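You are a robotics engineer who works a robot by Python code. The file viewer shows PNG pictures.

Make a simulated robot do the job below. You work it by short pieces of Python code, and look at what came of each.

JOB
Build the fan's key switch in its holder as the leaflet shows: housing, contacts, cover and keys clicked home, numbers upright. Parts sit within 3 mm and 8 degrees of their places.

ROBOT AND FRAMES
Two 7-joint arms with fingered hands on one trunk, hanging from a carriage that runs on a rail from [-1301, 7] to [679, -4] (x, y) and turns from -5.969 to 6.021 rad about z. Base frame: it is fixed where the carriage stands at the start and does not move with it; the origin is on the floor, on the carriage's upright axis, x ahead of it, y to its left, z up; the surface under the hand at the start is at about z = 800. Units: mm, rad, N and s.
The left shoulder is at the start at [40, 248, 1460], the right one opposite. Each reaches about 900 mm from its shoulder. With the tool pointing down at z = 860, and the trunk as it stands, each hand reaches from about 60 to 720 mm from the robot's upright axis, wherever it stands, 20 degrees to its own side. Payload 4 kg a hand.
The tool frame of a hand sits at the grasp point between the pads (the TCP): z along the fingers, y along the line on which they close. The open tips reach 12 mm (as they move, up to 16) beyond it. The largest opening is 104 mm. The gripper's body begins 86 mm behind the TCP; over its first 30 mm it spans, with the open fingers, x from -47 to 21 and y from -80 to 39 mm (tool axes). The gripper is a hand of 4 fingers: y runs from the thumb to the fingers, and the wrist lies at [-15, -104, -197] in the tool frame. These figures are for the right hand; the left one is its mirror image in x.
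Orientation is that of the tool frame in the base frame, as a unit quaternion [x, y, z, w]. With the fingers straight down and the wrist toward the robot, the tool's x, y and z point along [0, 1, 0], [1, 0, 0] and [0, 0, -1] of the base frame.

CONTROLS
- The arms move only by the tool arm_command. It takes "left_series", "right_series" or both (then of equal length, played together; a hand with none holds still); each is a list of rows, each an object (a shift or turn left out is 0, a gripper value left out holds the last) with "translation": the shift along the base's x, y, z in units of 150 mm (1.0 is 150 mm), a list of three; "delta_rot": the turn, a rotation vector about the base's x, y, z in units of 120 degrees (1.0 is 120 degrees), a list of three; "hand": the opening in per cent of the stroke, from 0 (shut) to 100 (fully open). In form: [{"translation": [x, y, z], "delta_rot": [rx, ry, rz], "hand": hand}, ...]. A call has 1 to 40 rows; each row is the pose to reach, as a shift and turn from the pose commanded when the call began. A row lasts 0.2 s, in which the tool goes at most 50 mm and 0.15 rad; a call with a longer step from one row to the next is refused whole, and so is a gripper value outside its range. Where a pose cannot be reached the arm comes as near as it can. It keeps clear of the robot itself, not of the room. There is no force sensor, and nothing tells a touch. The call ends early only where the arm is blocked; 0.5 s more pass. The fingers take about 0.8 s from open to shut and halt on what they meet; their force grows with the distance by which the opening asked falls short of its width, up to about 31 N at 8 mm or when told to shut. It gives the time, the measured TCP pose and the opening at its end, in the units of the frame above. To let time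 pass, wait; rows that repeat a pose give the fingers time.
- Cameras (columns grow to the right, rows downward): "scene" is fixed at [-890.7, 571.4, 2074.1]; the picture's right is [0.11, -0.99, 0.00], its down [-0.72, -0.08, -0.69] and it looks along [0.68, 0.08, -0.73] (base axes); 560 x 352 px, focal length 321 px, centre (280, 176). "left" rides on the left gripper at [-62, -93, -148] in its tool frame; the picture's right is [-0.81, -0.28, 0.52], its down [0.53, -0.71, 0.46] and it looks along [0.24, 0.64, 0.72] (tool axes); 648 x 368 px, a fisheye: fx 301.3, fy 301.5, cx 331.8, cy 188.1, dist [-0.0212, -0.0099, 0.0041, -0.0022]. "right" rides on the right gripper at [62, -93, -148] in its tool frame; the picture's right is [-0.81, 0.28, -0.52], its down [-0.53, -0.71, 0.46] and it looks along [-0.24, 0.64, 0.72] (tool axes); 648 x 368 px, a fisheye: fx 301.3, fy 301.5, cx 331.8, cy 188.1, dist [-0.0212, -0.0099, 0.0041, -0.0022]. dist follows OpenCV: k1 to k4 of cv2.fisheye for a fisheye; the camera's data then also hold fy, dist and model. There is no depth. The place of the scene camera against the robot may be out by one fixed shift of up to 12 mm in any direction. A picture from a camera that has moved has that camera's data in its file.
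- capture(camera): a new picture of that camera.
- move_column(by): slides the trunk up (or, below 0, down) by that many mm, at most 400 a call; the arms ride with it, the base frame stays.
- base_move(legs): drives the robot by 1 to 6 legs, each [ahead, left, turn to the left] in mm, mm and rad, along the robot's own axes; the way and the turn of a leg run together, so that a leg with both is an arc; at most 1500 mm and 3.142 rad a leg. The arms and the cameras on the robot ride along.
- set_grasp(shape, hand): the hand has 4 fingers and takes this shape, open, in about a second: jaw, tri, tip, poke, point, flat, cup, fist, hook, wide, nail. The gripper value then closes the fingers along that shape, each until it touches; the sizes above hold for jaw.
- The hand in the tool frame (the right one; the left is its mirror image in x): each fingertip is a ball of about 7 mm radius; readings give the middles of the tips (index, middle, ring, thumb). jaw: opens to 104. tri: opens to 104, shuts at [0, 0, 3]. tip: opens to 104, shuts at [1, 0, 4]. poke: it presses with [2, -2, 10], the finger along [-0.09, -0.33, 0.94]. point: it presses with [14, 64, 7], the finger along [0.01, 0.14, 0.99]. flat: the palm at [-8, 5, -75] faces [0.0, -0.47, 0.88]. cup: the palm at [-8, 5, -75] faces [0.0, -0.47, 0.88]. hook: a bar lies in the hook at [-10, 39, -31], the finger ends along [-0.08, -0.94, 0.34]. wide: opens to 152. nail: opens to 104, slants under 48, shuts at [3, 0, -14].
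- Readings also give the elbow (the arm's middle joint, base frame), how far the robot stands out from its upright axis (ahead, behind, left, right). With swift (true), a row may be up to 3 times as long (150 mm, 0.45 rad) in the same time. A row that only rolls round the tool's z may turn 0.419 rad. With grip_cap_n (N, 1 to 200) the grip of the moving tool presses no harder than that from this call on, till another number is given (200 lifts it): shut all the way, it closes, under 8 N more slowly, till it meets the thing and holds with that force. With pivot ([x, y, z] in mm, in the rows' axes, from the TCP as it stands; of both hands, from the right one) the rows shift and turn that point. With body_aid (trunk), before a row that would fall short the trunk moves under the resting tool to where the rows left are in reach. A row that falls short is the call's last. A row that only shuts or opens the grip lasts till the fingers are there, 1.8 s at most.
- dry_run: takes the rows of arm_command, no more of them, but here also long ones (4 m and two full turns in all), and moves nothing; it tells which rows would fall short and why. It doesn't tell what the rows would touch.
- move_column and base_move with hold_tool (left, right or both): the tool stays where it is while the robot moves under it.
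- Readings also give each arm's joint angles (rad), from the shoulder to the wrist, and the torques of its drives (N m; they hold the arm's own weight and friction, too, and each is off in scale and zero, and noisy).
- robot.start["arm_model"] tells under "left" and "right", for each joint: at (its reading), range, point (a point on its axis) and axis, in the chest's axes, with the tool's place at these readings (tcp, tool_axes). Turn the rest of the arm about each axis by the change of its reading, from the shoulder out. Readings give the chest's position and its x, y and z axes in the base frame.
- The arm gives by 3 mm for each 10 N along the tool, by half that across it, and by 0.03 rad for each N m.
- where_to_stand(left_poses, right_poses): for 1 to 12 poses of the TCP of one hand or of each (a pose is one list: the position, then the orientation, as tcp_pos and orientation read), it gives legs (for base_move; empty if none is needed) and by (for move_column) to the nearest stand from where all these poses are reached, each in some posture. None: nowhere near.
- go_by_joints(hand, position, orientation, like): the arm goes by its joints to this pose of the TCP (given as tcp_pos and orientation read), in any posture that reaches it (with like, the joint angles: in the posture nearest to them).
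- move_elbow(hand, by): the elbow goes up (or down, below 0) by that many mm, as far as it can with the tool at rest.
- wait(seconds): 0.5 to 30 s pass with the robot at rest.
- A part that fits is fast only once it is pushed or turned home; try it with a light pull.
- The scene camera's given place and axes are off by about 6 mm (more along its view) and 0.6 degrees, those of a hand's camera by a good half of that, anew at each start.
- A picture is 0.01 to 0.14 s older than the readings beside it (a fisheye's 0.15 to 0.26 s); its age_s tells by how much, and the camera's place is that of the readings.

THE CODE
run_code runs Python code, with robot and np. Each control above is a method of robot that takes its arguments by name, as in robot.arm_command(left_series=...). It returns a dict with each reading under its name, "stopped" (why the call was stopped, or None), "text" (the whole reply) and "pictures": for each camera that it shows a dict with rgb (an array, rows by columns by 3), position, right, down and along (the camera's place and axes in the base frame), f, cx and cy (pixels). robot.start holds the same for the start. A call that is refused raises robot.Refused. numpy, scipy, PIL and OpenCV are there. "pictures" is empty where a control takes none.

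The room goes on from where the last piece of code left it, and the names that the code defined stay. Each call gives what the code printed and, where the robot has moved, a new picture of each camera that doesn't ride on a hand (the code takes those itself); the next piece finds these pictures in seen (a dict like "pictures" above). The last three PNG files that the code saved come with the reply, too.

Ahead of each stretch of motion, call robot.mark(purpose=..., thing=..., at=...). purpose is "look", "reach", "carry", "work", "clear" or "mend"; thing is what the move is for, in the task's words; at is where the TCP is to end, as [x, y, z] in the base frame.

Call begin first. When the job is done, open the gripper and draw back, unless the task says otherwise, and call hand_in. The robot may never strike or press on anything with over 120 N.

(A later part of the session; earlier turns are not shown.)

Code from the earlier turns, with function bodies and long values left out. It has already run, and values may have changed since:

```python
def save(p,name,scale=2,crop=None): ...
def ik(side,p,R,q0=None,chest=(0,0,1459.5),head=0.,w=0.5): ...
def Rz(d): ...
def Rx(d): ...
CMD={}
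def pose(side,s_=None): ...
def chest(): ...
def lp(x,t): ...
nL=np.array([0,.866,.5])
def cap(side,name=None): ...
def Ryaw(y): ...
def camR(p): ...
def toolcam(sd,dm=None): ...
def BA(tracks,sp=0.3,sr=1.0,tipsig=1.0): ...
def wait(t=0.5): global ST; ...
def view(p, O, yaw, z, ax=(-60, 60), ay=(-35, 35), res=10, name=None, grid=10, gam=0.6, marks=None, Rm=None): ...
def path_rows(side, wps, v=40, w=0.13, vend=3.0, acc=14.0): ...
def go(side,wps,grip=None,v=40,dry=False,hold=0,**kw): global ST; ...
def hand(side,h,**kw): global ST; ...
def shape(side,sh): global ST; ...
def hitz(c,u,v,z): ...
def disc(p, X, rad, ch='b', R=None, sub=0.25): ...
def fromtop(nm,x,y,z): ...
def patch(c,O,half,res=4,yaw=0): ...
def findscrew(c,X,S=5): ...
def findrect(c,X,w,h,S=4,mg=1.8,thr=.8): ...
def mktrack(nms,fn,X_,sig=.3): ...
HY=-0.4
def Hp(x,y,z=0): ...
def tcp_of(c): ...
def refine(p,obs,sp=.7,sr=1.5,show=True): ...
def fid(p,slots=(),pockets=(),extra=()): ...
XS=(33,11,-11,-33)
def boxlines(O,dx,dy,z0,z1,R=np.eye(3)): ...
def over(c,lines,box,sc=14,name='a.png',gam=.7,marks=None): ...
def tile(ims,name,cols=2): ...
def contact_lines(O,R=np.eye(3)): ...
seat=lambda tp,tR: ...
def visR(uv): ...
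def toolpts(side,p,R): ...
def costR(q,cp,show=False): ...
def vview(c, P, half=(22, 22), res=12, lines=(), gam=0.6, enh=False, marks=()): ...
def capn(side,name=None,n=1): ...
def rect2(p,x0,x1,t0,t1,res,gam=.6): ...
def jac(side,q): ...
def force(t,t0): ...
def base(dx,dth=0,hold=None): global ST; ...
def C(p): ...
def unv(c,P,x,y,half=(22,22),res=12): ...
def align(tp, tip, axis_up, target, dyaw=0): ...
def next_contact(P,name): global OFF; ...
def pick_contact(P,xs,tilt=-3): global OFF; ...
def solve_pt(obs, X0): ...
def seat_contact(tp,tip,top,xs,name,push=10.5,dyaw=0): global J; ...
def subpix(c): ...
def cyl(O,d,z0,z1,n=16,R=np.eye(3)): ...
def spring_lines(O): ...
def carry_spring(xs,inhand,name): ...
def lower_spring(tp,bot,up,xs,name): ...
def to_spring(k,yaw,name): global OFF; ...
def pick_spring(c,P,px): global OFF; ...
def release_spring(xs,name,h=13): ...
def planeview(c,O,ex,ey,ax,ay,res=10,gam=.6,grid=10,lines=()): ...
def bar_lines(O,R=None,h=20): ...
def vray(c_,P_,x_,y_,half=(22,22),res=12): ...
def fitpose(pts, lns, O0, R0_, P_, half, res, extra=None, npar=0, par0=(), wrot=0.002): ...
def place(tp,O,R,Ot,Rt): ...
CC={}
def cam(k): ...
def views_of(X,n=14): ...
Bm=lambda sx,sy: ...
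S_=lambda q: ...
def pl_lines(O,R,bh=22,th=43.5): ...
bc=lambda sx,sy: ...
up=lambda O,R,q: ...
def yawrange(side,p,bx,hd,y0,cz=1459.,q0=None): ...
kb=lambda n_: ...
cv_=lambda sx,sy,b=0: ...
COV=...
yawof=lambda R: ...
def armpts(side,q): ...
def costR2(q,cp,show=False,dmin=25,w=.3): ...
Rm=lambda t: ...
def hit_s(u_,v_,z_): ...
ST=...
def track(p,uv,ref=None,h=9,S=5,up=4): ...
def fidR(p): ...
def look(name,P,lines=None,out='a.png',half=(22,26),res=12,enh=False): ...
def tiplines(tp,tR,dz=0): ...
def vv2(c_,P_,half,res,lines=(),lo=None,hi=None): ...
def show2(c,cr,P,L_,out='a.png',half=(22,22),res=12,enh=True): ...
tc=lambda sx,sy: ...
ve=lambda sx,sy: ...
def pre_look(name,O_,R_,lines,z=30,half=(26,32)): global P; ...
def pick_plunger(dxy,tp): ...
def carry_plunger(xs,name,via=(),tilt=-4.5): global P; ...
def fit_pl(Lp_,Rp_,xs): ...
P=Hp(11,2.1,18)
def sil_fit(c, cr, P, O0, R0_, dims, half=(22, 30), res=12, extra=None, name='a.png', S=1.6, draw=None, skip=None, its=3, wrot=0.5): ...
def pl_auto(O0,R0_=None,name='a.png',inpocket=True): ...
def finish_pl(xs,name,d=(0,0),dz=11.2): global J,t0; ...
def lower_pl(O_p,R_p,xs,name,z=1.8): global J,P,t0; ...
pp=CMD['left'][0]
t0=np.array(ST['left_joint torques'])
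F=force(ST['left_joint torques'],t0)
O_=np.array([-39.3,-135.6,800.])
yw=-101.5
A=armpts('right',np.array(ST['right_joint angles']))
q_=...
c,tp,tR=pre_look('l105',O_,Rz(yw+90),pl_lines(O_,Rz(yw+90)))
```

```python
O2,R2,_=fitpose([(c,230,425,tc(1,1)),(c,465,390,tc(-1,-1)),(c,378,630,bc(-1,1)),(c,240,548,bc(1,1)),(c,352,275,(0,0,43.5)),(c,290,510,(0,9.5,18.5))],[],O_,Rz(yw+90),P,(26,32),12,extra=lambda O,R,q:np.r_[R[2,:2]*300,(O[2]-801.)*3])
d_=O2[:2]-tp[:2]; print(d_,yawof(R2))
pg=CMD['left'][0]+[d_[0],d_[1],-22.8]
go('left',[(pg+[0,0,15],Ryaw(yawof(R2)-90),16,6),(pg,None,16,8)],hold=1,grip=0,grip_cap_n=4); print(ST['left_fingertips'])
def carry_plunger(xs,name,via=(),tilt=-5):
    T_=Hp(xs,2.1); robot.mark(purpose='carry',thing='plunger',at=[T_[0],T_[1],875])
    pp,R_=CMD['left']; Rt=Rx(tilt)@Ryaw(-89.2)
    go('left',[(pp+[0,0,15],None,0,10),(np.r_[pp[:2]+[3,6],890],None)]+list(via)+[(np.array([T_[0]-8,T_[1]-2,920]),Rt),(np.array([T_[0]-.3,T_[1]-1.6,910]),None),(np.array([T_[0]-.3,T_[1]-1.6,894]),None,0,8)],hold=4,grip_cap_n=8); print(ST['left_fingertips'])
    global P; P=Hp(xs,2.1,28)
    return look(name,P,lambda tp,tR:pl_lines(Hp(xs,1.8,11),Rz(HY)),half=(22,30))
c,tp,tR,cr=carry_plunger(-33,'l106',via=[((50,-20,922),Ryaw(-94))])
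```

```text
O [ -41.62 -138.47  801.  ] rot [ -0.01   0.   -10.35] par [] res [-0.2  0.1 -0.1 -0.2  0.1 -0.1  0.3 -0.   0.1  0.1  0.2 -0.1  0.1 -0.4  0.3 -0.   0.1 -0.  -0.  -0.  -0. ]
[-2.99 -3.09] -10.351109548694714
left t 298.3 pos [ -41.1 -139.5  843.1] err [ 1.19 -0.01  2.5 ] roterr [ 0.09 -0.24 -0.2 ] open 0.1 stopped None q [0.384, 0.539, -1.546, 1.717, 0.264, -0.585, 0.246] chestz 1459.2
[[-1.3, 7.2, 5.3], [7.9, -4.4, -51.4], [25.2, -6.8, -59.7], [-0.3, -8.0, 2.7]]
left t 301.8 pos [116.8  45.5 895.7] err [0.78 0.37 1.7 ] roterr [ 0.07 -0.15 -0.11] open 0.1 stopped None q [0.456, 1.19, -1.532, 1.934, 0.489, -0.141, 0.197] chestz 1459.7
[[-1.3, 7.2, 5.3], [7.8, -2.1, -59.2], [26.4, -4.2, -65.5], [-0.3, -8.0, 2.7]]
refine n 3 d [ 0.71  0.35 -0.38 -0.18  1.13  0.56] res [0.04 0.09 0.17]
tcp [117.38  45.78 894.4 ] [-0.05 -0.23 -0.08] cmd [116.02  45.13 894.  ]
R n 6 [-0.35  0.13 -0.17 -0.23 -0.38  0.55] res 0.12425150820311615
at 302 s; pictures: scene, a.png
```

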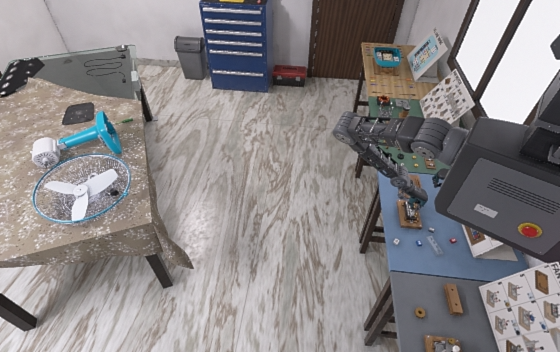

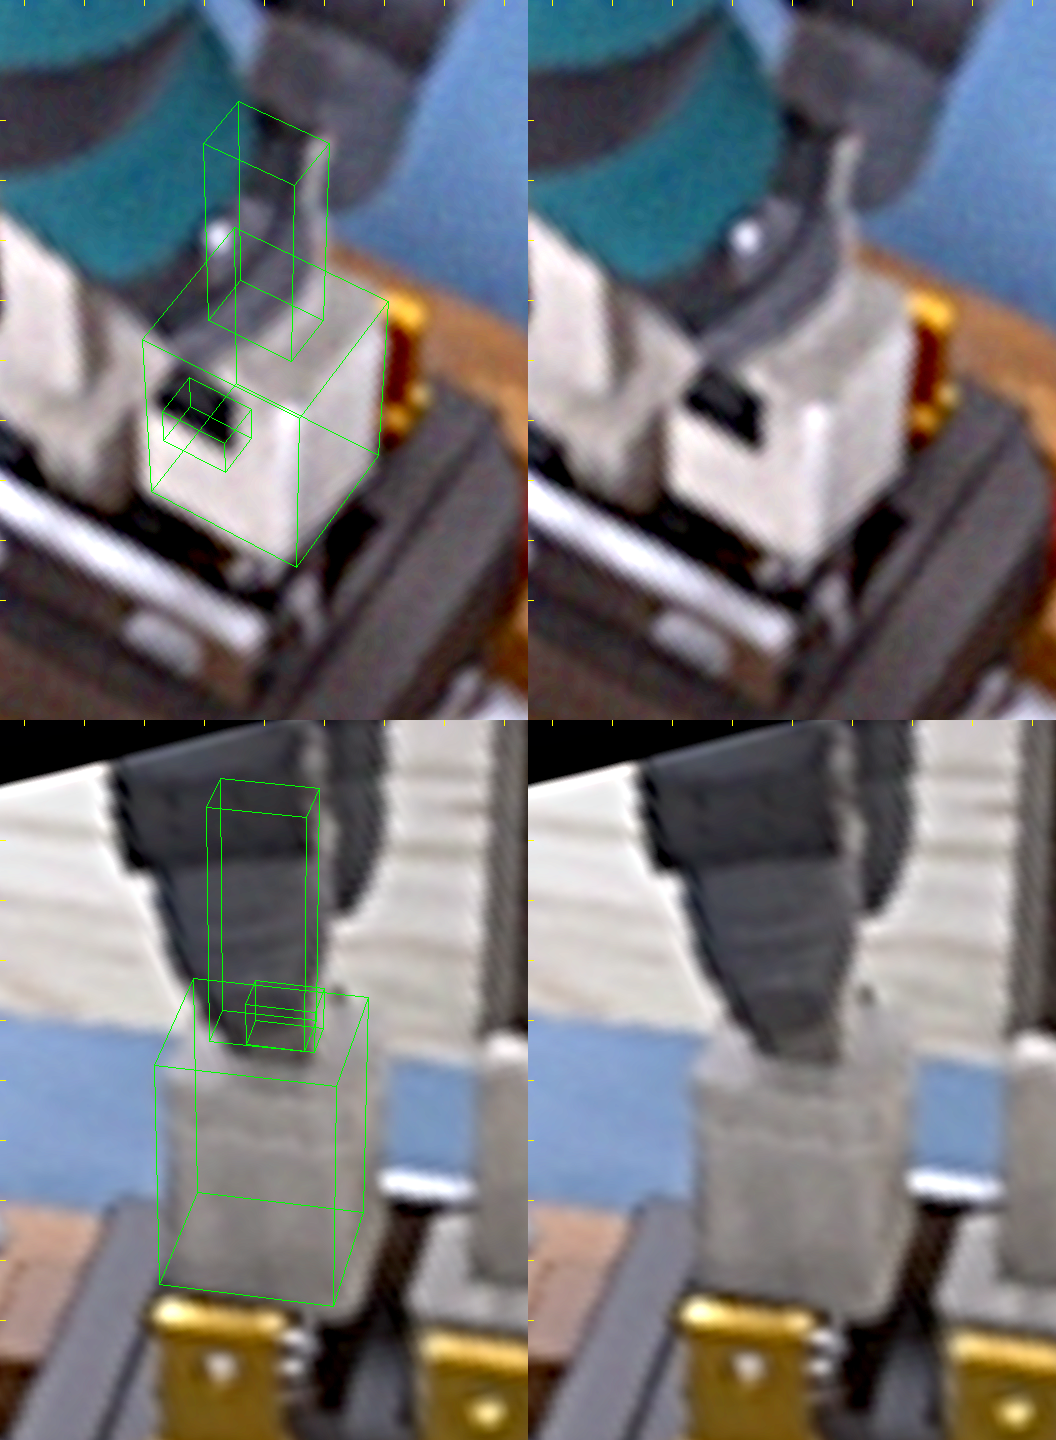

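```python
pin=tp+tR@np.mean(np.array(ST['left_fingertips'])[[0,3]],0)
O_p,R_p,_=fitpose([(c,288,408,tc(-1,1)),(c,381,293,tc(-1,-1)),(c,286,562,bc(-1,1)),(c,145,482,bc(1,1)),(c,372,455,bc(-1,-1)),(c,197,405,(0,9.5,18.5)),(cr,173,573,bc(-1,-1)),(cr,346,596,bc(1,-1))],
 [(cr,169,420,*ve(-1,-1)),(cr,377,420,*ve(1,1))],Hp(-33,2,11),np.eye(3),P,(22,30),12,extra=lambda O,R,q:[(R.T@(pin-O))[1]*.6-.9])
print(O_p-Hp(-33,1.8),R_p.T@(pin-O_p))
c,tp,tR,cr=lower_pl(O_p,R_p,-33,'l107')
```

```text
O [117.46  46.16 852.79] rot [ 2.34  0.43 -1.51] par [] res [-0.  -0.4  0.2 -0.1 -0.1  0.   0.1 -0.   0.1  0.1  0.2 -0.1  0.3  0.   0.1 -0.1  0.3 -0.2 -0.2 -0.   0.  -0.2 -0.1 -0.1 -0.2  0.2 -0.2]
[ 1.15 -0.27 10.59] [-1.16  1.17 37.56]
[-1.56  1.87 -1.11]
left t 304.3 pos [113.3  49.2 885.2] err [-1.16  2.2   0.01] roterr [ 0.13 -0.04  0.07] open 0.1 stopped None q [0.304, 1.18, -1.398, 1.902, 0.405, -0.086, 0.232] chestz 1459.7
[[-1.3, 7.2, 5.3], [7.8, -2.1, -59.2], [26.4, -4.2, -65.5], [-0.3, -8.0, 2.7]]
refine n 3 d [ 0.15  0.25 -0.61 -0.17  0.41  0.68] res [0.08 0.1  0.11]
tcp [114.36  49.12 885.55] [ 0.08 -0.14  0.  ] cmd [114.46  47.   885.19]
R n 6 [-0.29  0.12 -0.2  -0.26 -0.45  0.63] res 0.13317719736775757
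at 304 s; pictures: scene, a.png
```

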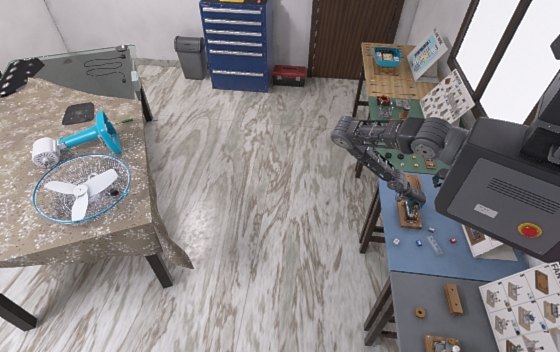

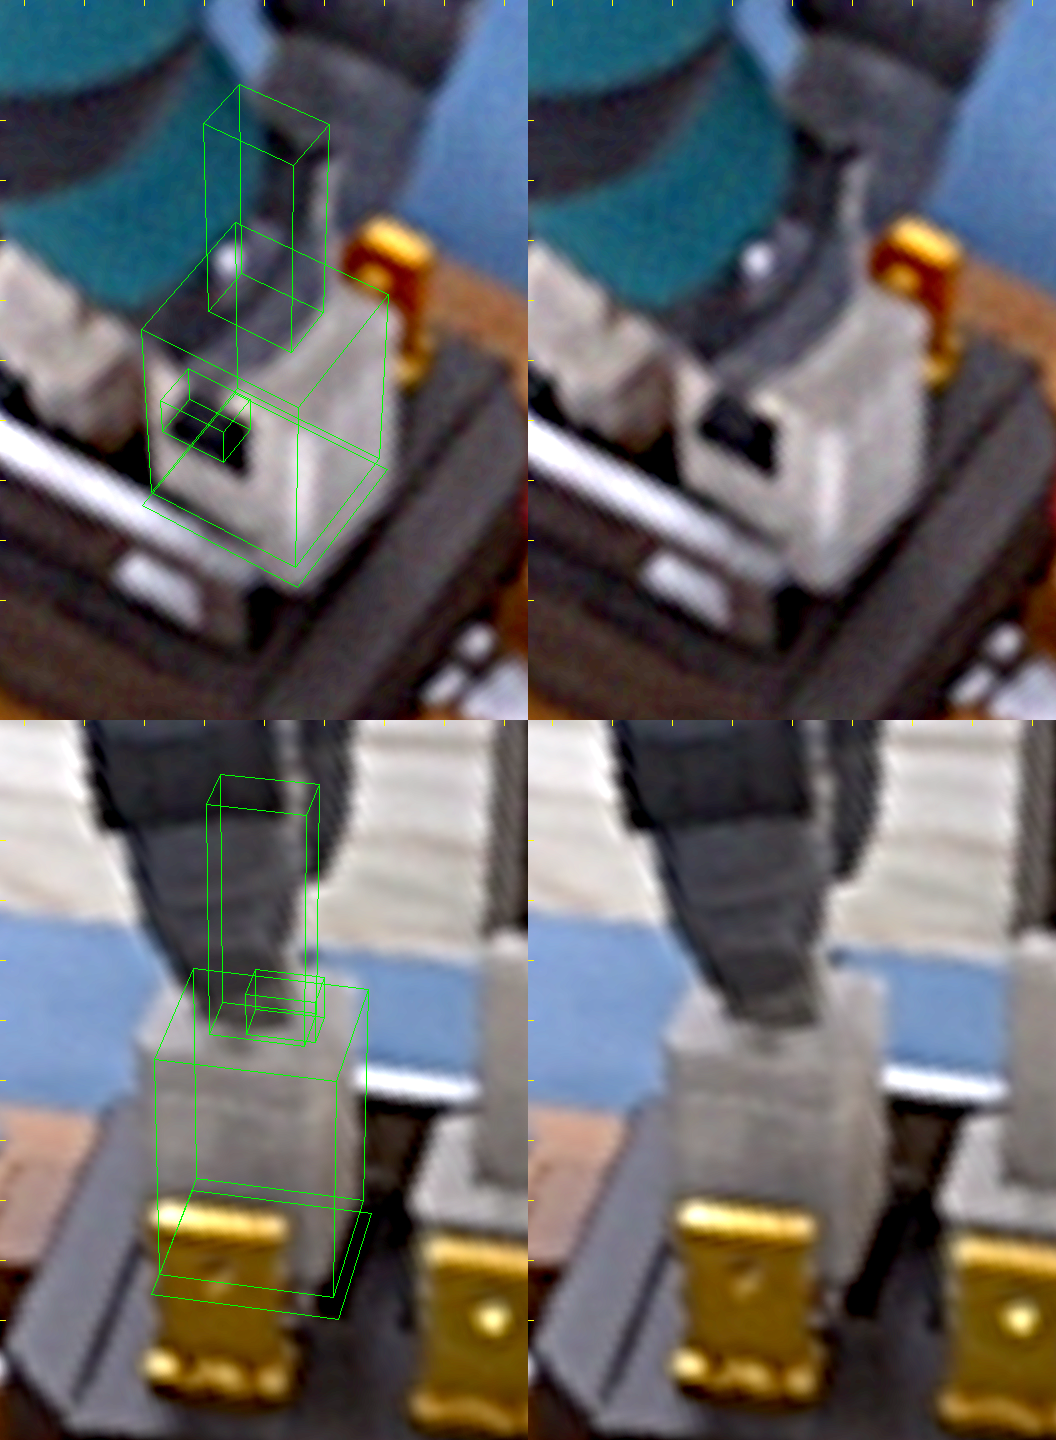

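```python
pp=CMD['left'][0]
go('left',[(pp+[1.2,-1.1,-.3],None,0,1.2)],hold=3)
c,tp,tR,cr=look('l108',P,pl_lines(Hp(-33,1.8,1.4),Rz(HY))+boxlines(Hp(-33,1.8),16.2,15.2,0,0,Rz(HY)),half=(22,30))
```

```text
left t 305.4 pos [116.5  46.9 886.3] err [0.84 1.   1.41] roterr [ 0.13 -0.15  0.07] open 0.1 stopped None q [0.314, 1.176, -1.407, 1.901, 0.41, -0.087, 0.232] chestz 1459.7
refine n 3 d [-0.11  0.4   0.24 -0.16  0.27  0.66] res [0.03 0.16 0.18]
tcp [115.54  47.57 885.66] [-0.01 -0.23  0.03] cmd [115.66  45.9  884.89]
R n 6 [-0.47  0.06 -0.15 -0.38 -0.51  0.71] res 0.11283127464254505
at 305 s; pictures: scene, a.png
```

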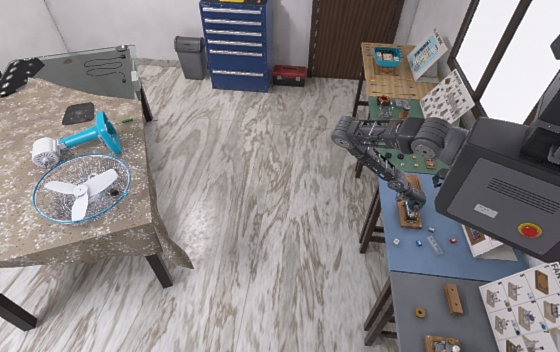

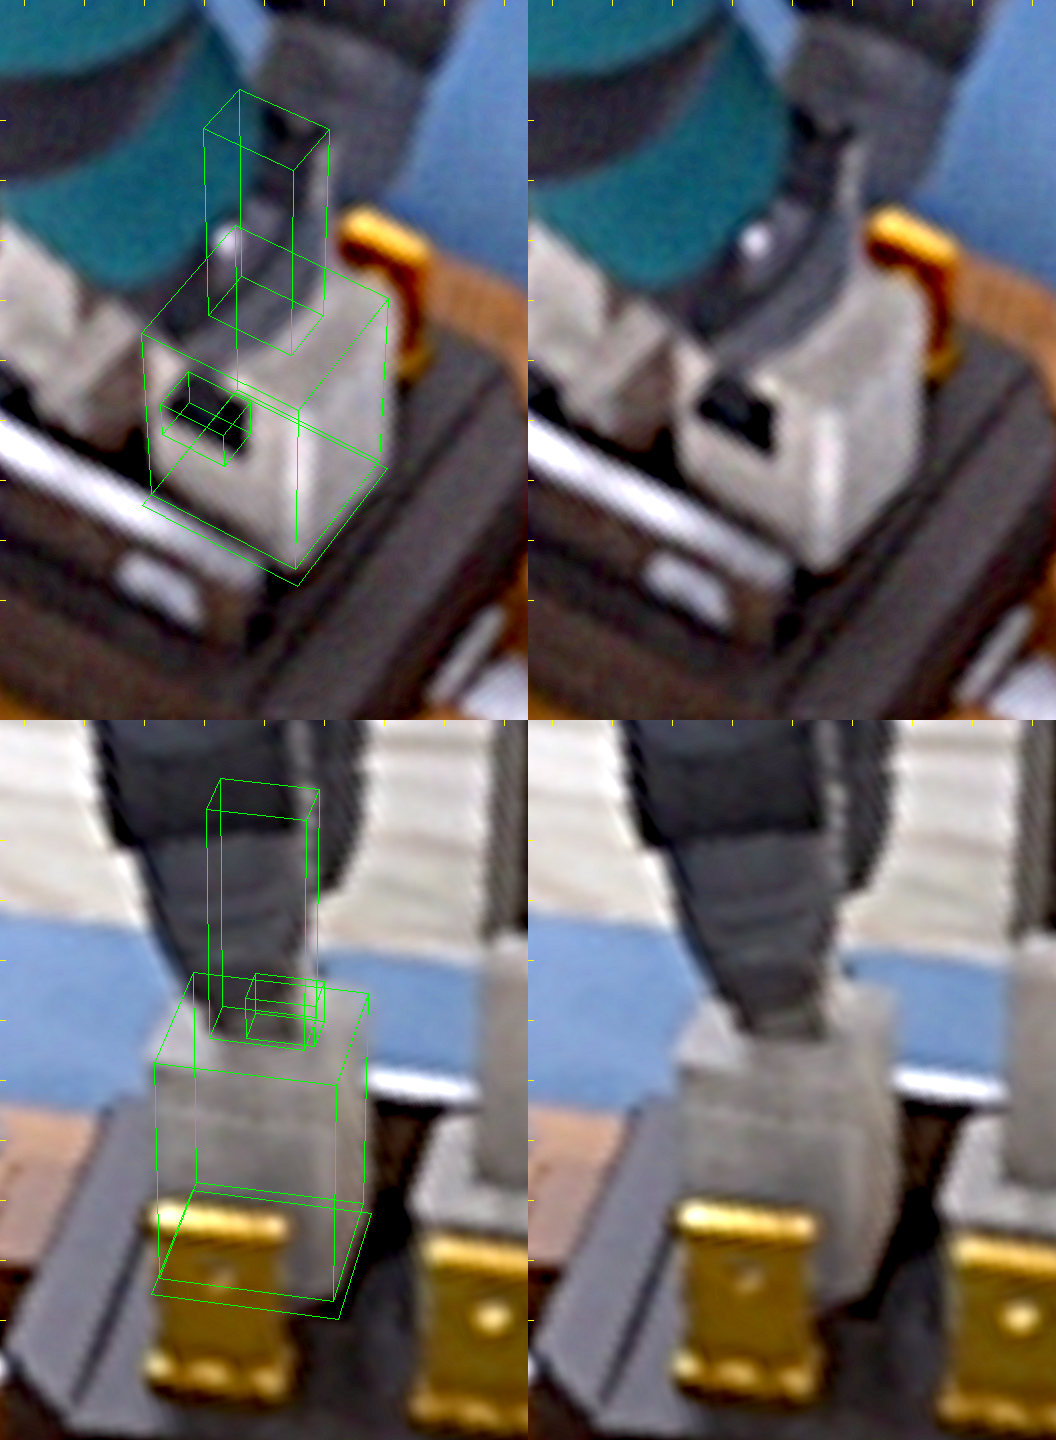

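```python
c,tp,tR,cr=finish_pl(-33,'l109',(.1,.1),11)
```

```text
left t 306.4 pos [114.3  46.5 883.1] err [-1.46  0.5   3.21] roterr [-0.1  -0.16  0.07] open 0.1 stopped None q [0.309, 1.168, -1.403, 1.888, 0.407, -0.082, 0.23] chestz 1459.8
[-0.84  0.55 -2.84]
left t 307.5 pos [116.   47.  873.9] err [0.24 1.   0.01] roterr [ 0.13 -0.05 -0.05] open 0.1 stopped None q [0.309, 1.152, -1.41, 1.862, 0.407, -0.072, 0.229] chestz 1459.5
[ 0.64 -1.22 -1.88]
left t 308.8 pos [116.2  46.8 874.3] err [0.44 0.8  0.41] roterr [ 0.13 -0.16 -0.04] open 13.4 stopped None q [0.311, 1.152, -1.41, 1.862, 0.407, -0.072, 0.229] chestz 1459.7
[[-0.4, 14.2, 4.5], [7.6, -4.1, -51.7], [25.0, -7.1, -55.7], [-0.3, -14.0, 2.8]]
left t 309.9 pos [115.3  45.  898.2] err [-0.46 -1.    1.31] roterr [ 0.13 -0.16 -0.04] open 13.4 stopped None q [0.326, 1.203, -1.407, 1.943, 0.419, -0.106, 0.236] chestz 1459.7
refine n 3 d [-0.91  0.65 -0.34 -0.59 -0.69  0.55] res [0.03 0.1  0.07]
tcp [115.46  47.19 898.  ] [-0.02 -0.29  0.02] cmd [115.76  46.   896.89]
R n 6 [-0.3  -0.02 -0.02 -0.35 -0.62  0.77] res 0.12887498022352872
at 310 s; pictures: scene, a.png
```

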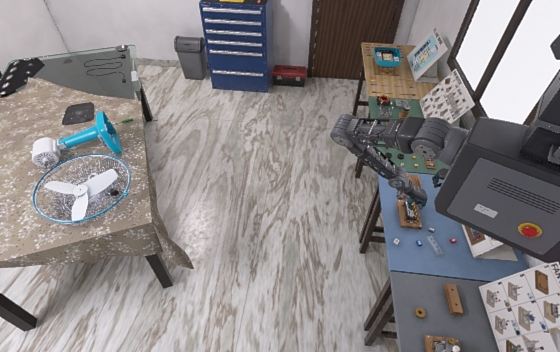

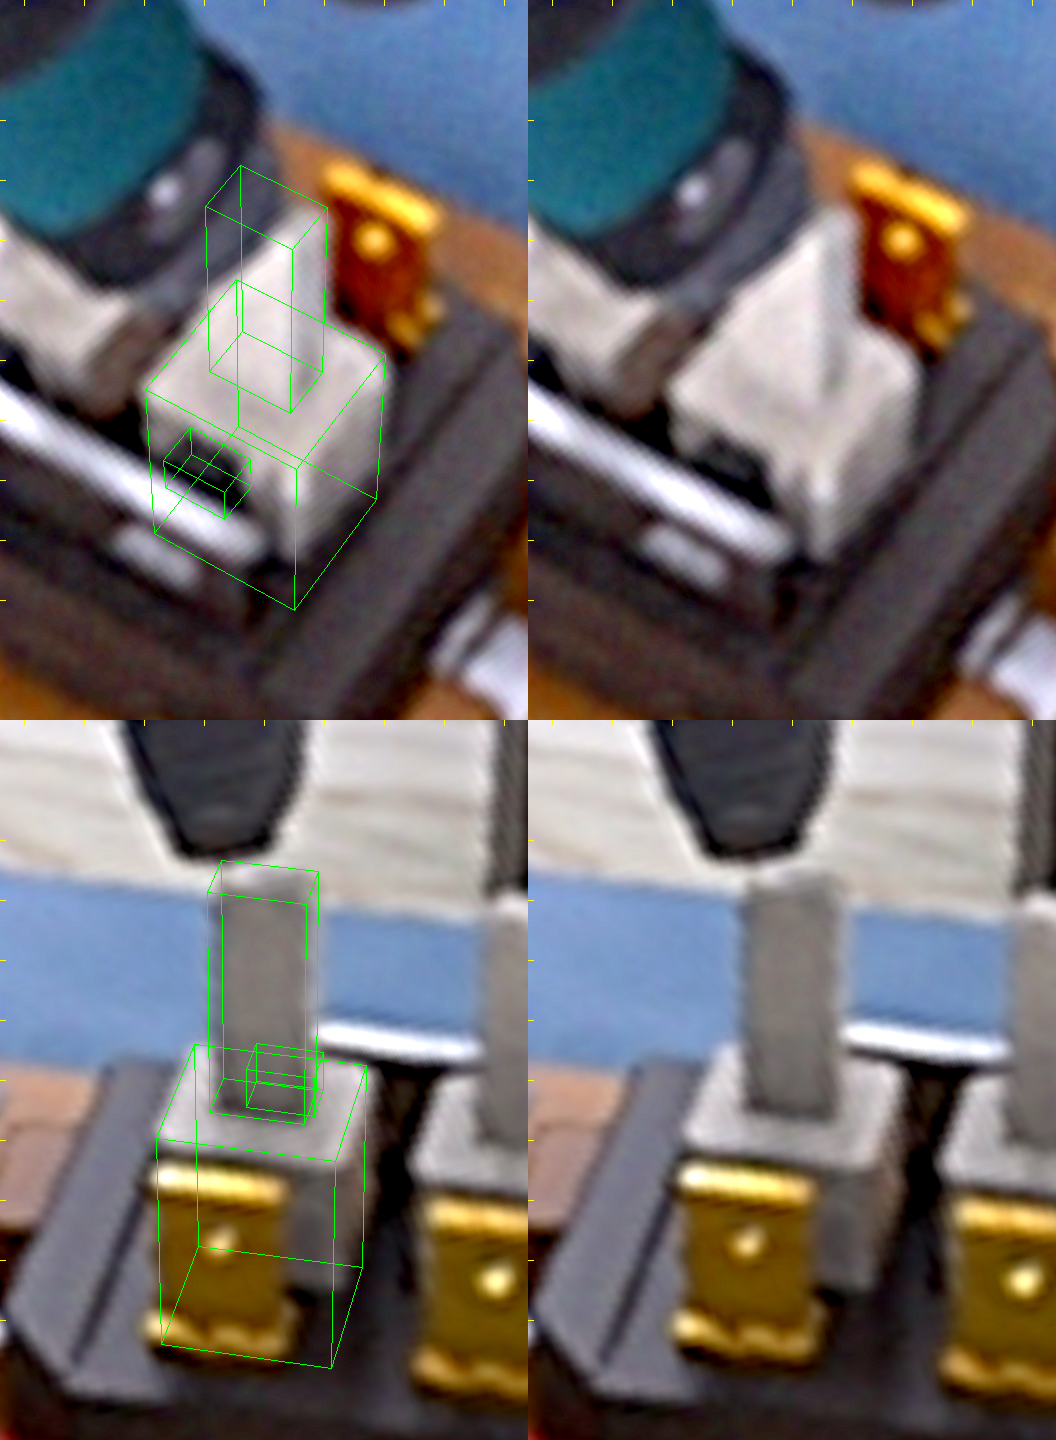

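```python
Oc,Rc,pc=COV; yc=yawof(Rc); Cc=Oc+Rc@[0,4.2,0]; print(Cc,yc)
robot.mark(purpose='reach',thing='cover',at=[Cc[0],Cc[1],813.5])
go('left',[((100,40,906),Ryaw(-75)),(C([Cc[0]+12,Cc[1]+8,880]),Ryaw(yc-8)),(C([Cc[0],Cc[1],845]),Ryaw(yc),None,20)],hold=1)
shape('left','tri')
def cov_lines(O,R,h=15):
    # O: top of the cover over the middle of the hole row
    return boxlines(np.array(O)+R@[0,4.2,0],95.6,31.8,-h,0,R)+sum([boxlines(np.array(O)+R@[x_,0,0],9.6,6.6,0,0,R) for x_ in XS],[])
p=cap('left','l110'); c=fid(p); CC['l110']=c; tp,tR=tcp_of(c); print(tp,pose('left')[0],CMD['left'][0]); save(p,'b.png',1.5)
P=Cc.copy()
tl=sum([cyl(tp+tR@np.array(ST['left_fingertips'][i])+[0,0,813.5-tp[2]],14,0,0) for i in (0,1,3)],[])
tile([vv2(c,P,(62,50),7,cov_lines(Oc,Rc)+tl),vv2(c,P,(62,50),7)],'a.png')
```

```text
[-18.52 -43.61 815.48] 20.860056597042664
left t 313.9 pos [-18.1 -43.6 845.5] err [0.42 0.81 1.1 ] roterr [ 0.19 -0.13 -0.08] open 13.4 stopped None q [-0.433, 0.093, -0.824, 1.686, -0.904, -1.473, 1.841] chestz 1459.7
left t 314.8 pos [-18.2 -43.7 845.6] err [0.32 0.71 1.2 ] roterr [ 0.09 -0.06 -0.18] open 92.9 stopped None q [-0.433, 0.094, -0.824, 1.688, -0.902, -1.473, 1.841] chestz 1459.7
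[[-7.1, 58.2, 2.6], [8.6, 54.3, 3.7], [25.8, -6.9, -55.2], [-0.3, -58.5, 2.2]]
refine n 1 d [ 0.03 -0.55 -0.22  1.01  0.03  0.07] res [0.09]
[-17.94 -42.92 845.74] [-18.2 -43.7 845.6] [-18.52 -44.41 844.4 ]
at 315 s; pictures: scene, b.png, a.png
```

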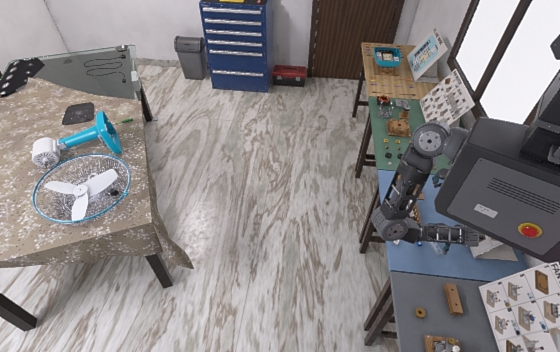

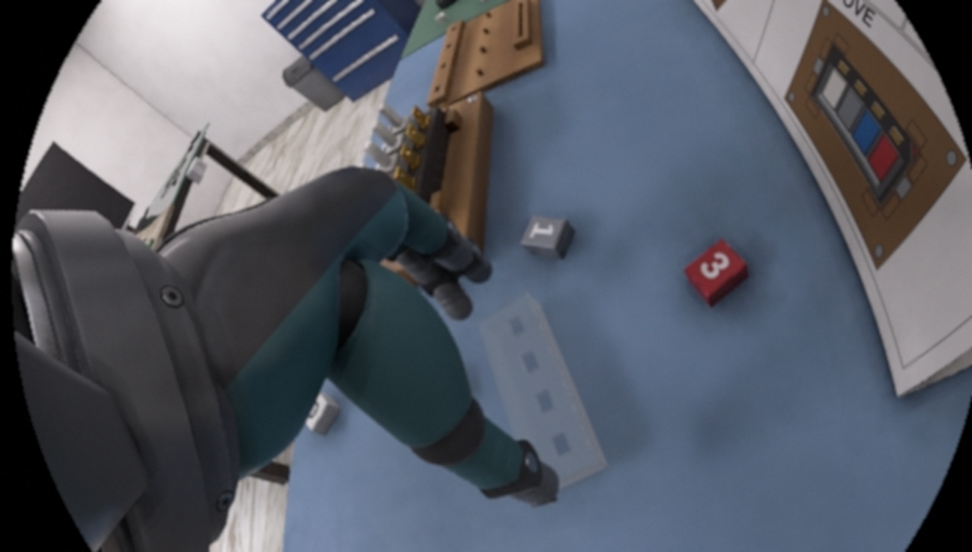

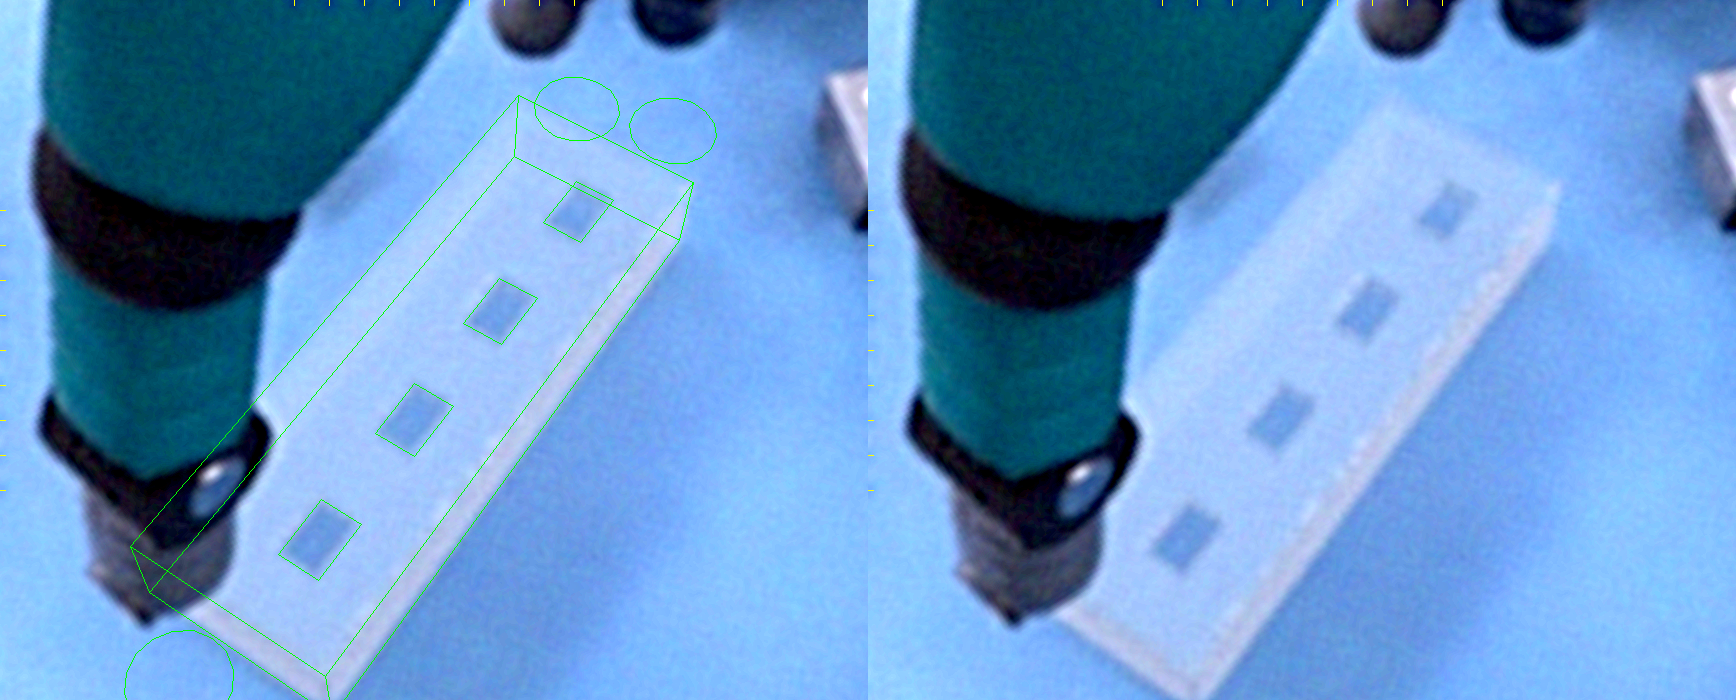

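```python
r_=robot.capture(camera='left'); print(r_['text'][:600])
```

```text
taken
at 317 s; pictures: none, as the robot has not moved
```

```python
pp=CMD['left'][0]; R_=CMD['left'][1]
d_=R_@np.array([-.3,.8,0])
go('left',[(pp+d_+[-.5,-.6,-16],None,100,8)],hold=2); print(ST['left_fingertips'],ST['left_opening'])
p=cap('left','l111'); c=fid(p); CC['l111']=c; tp,tR=tcp_of(c); print(tp,pose('left')[0],CMD['left'][0])
tl=sum([cyl(tp+tR@np.array(ST['left_fingertips'][i])+[0,0,dz_],14,0,0) for i in (0,1,3) for dz_ in (0,815.5+3-tp[2])],[])
tile([vv2(c,P,(62,55),7,cov_lines(Oc,Rc)+tl),vv2(c,P,(62,55),7)],'a.png')
for i in(0,1,3): print(Rc.T@(tp+tR@np.array(ST['left_fingertips'][i])-Cc))
```

```text
left t 320.0 pos [-18.2 -42.9 829.1] err [-0.03  2.1   0.7 ] roterr [ 0.09 -0.06 -0.18] open 97.9 stopped None q [-0.417, 0.08, -0.819, 1.625, -0.902, -1.44, 1.871] chestz 1459.7
[[-9.2, 58.9, 2.3], [9.9, 59.0, 4.3], [25.8, -6.9, -55.2], [-0.2, -59.7, 0.9]] 97.9
refine n 1 d [ 0.25 -0.3  -0.11  0.54  0.37  0.22] res [0.05]
[-18.41 -44.01 829.83] [-18.2 -42.9 829.1] [-18.17 -45.   828.4 ]
[58.83 -9.86 12.22]
[59.02  9.24 10.25]
[-59.74  -0.37  13.27]
at 320 s; pictures: scene, a.png
```

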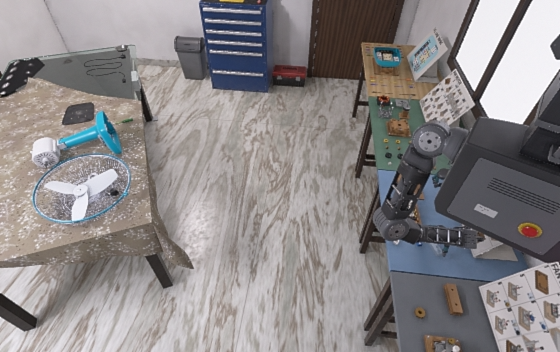

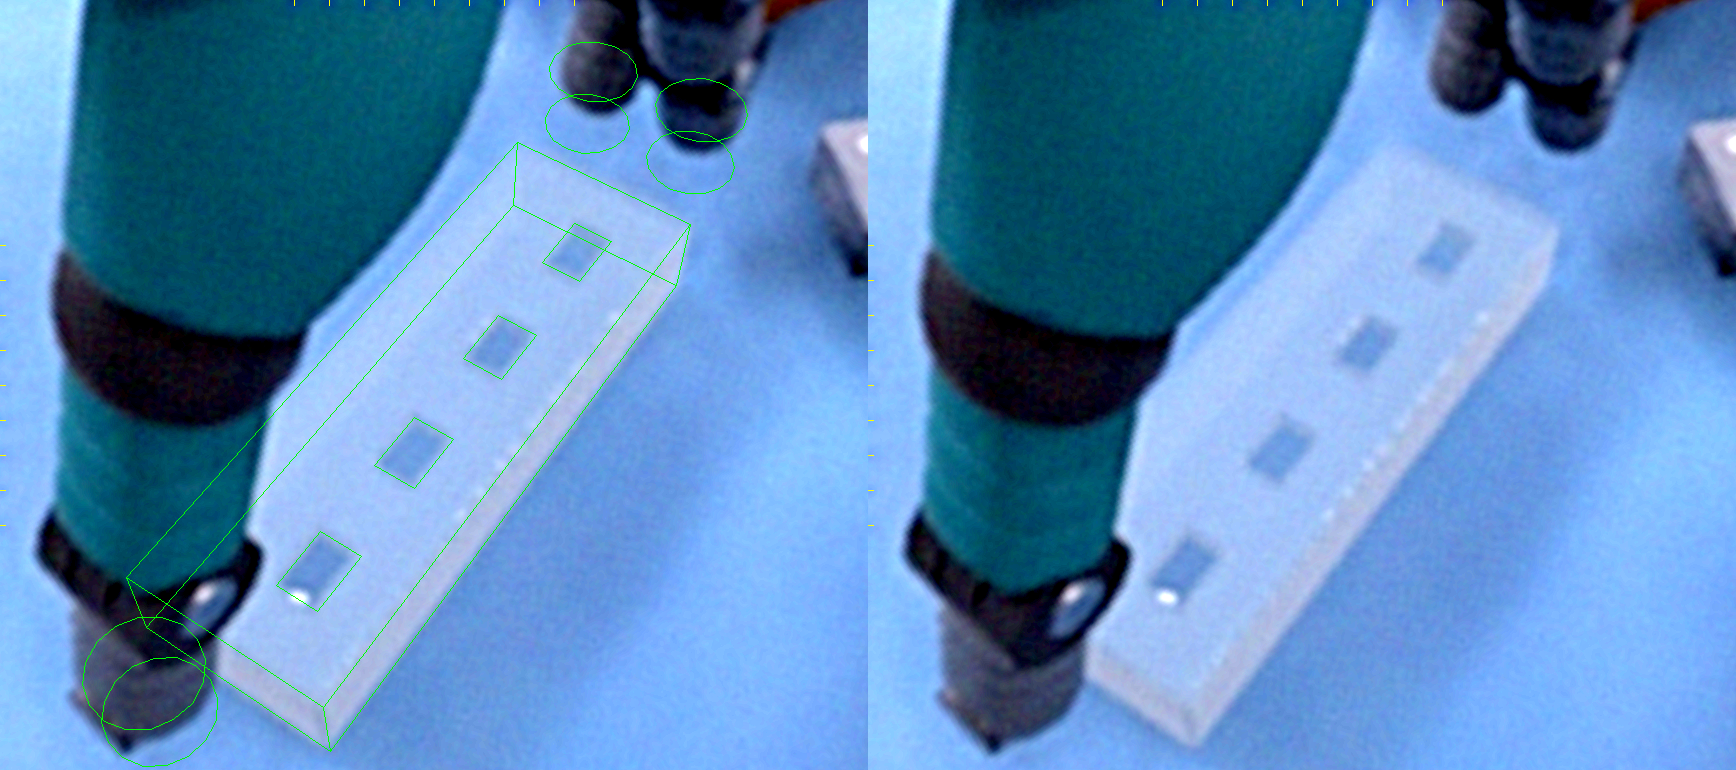

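```python
pp=CMD['left'][0]
go('left',[(pp+[.3,.4,-16.6],None,100,6)],hold=0,grip=70,grip_cap_n=6); print(ST['left_fingertips'],ST['left_opening'])
p=cap('left','l112'); c=fid(p); CC['l112']=c; tp,tR=tcp_of(c); print(tp,pose('left')[0],CMD['left'][0])
tile([vv2(c,P,(62,55),7,cov_lines(Oc,Rc)),vv2(c,P,(62,55),7)],'a.png')
for i in(0,1,3): print(Rc.T@(tp+tR@np.array(ST['left_fingertips'][i])-Cc))
```

```text
left t 324.2 pos [-18.5 -43.1 812.8] err [-0.63  1.5   1.  ] roterr [ 0.09 -0.06 -0.18] open 92.3 stopped None q [-0.393, 0.077, -0.824, 1.56, -0.892, -1.415, 1.908] chestz 1459.4
[[-8.7, 55.4, 4.2], [7.9, 53.4, 3.9], [25.8, -6.7, -59.4], [0.4, -52.9, 3.7]] 92.3
refine n 1 d [ 1.01 -0.85 -0.27  1.42  1.27  0.78] res [0.13]
[-19.8  -44.79 814.23] [-18.5 -43.1 812.8] [-17.87 -44.6  811.8 ]
[53.77 -9.53 -5.34]
[51.82  7.07 -5.  ]
[-54.5   -0.06  -5.08]
at 324 s; pictures: scene, a.png
```

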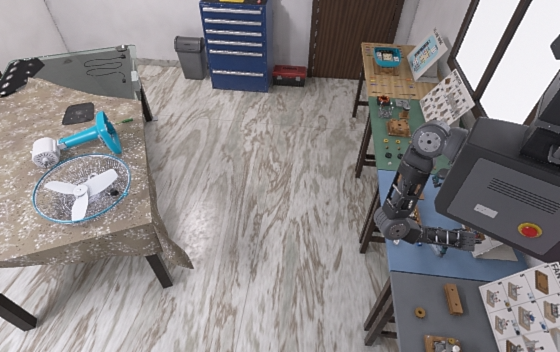

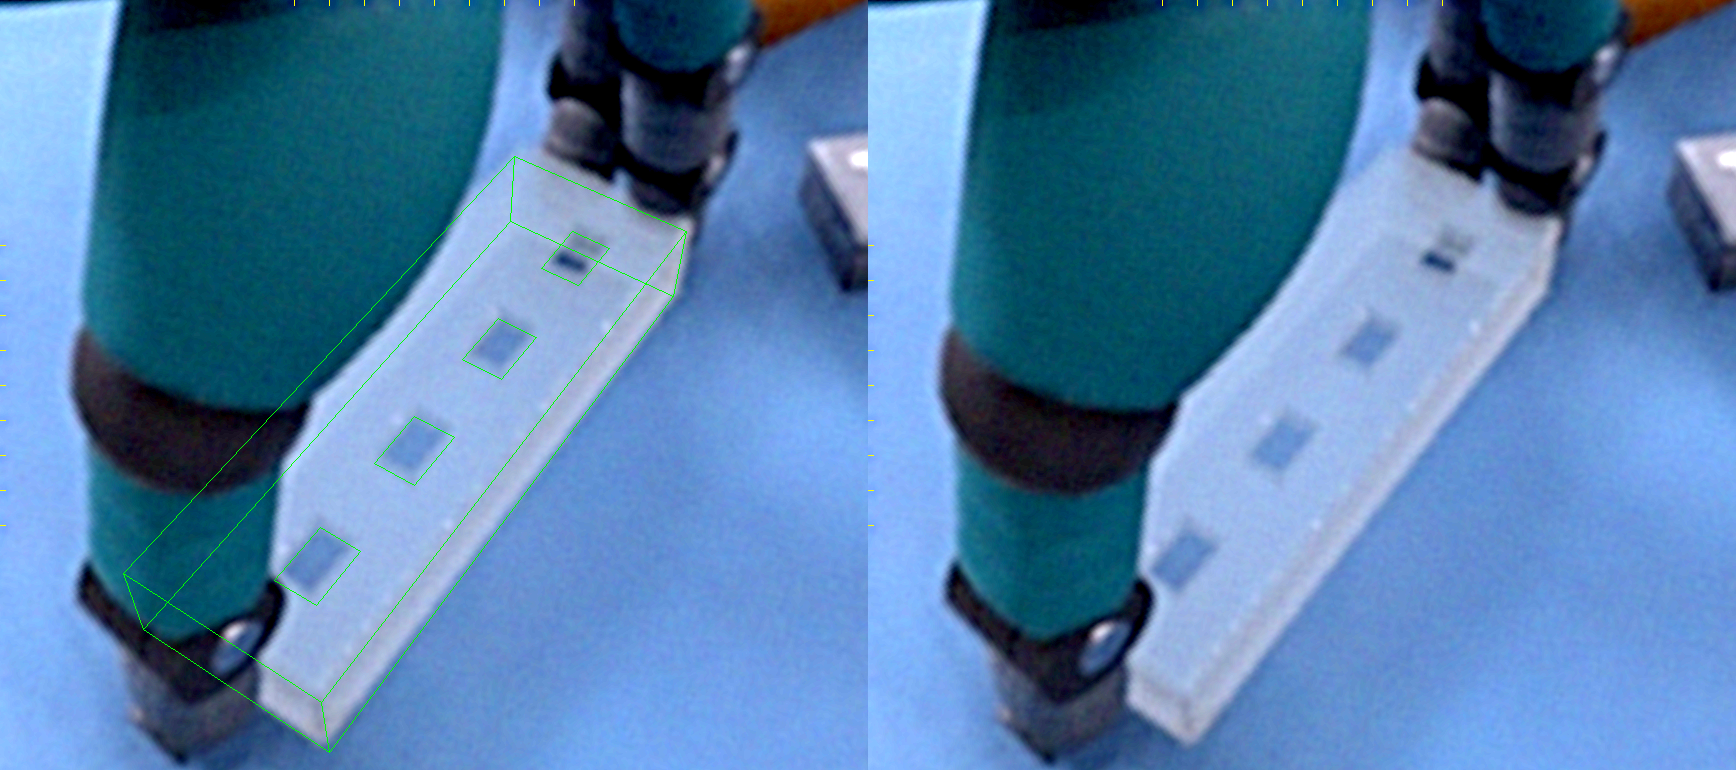

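```python
T_=Hp(0,6.0); robot.mark(purpose='carry',thing='cover',at=[T_[0],T_[1],856])
pp=CMD['left'][0]; tg_=np.array([T_[0]-.6,T_[1]-1.6,0])
go('left',[(pp+[0,0,14],None,70,8),(pp+[8,5,75],None),(tg_+[-25,-8,908],Ryaw(2)),(tg_+[0,0,900],Ryaw(-.4),70,15),(tg_+[0,0,880],None,70,8)],hold=4,grip_cap_n=10); print(ST['left_fingertips'],ST['left_opening'])
P=Hp(0,4,34)
stems=sum([boxlines(Hp(x_,1.8,33.5),8,5,0,0,Rz(HY)) for x_ in XS],[])
c,tp,tR,cr=look('l113',P,cov_lines(Hp(0,1.8,40),Rz(HY)),half=(56,48),res=8)
tile([vv2(c,P,(56,55),7.5,cov_lines(Hp(0,1.8,40),Rz(HY))),vv2(c,P,(56,55),7.5)],'a.png'); tile([vv2(cr,P,(62,25),12,cov_lines(Hp(0,1.8,40),Rz(HY))),vv2(cr,P,(62,25),12)],'b.png',1)
```

```text
left t 327.9 pos [148.4  49.2 880.7] err [-0.34  0.4   0.7 ] roterr [ 0.32 -0.16 -0.09] open 92.3 stopped None q [-0.36, 0.592, -0.616, 1.977, -0.431, -1.189, 1.45] chestz 1459.6
[[-9.9, 54.4, 3.4], [7.9, 53.4, 3.9], [25.6, -3.6, -66.0], [0.0, -51.3, 3.6]] 92.3
refine n 2 d [ 0.12 -0.34  1.03 -0.44 -0.76 -1.29] res [0.26 0.23]
tcp [148.4   49.46 881.57] [ 0.27 -0.1  -0.14] cmd [148.74  48.8  880.  ]
R n 6 [-0.45  0.11 -0.21 -0.35 -0.34  0.83] res 0.1480888382845933
at 328 s; pictures: scene, a.png, b.png
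```

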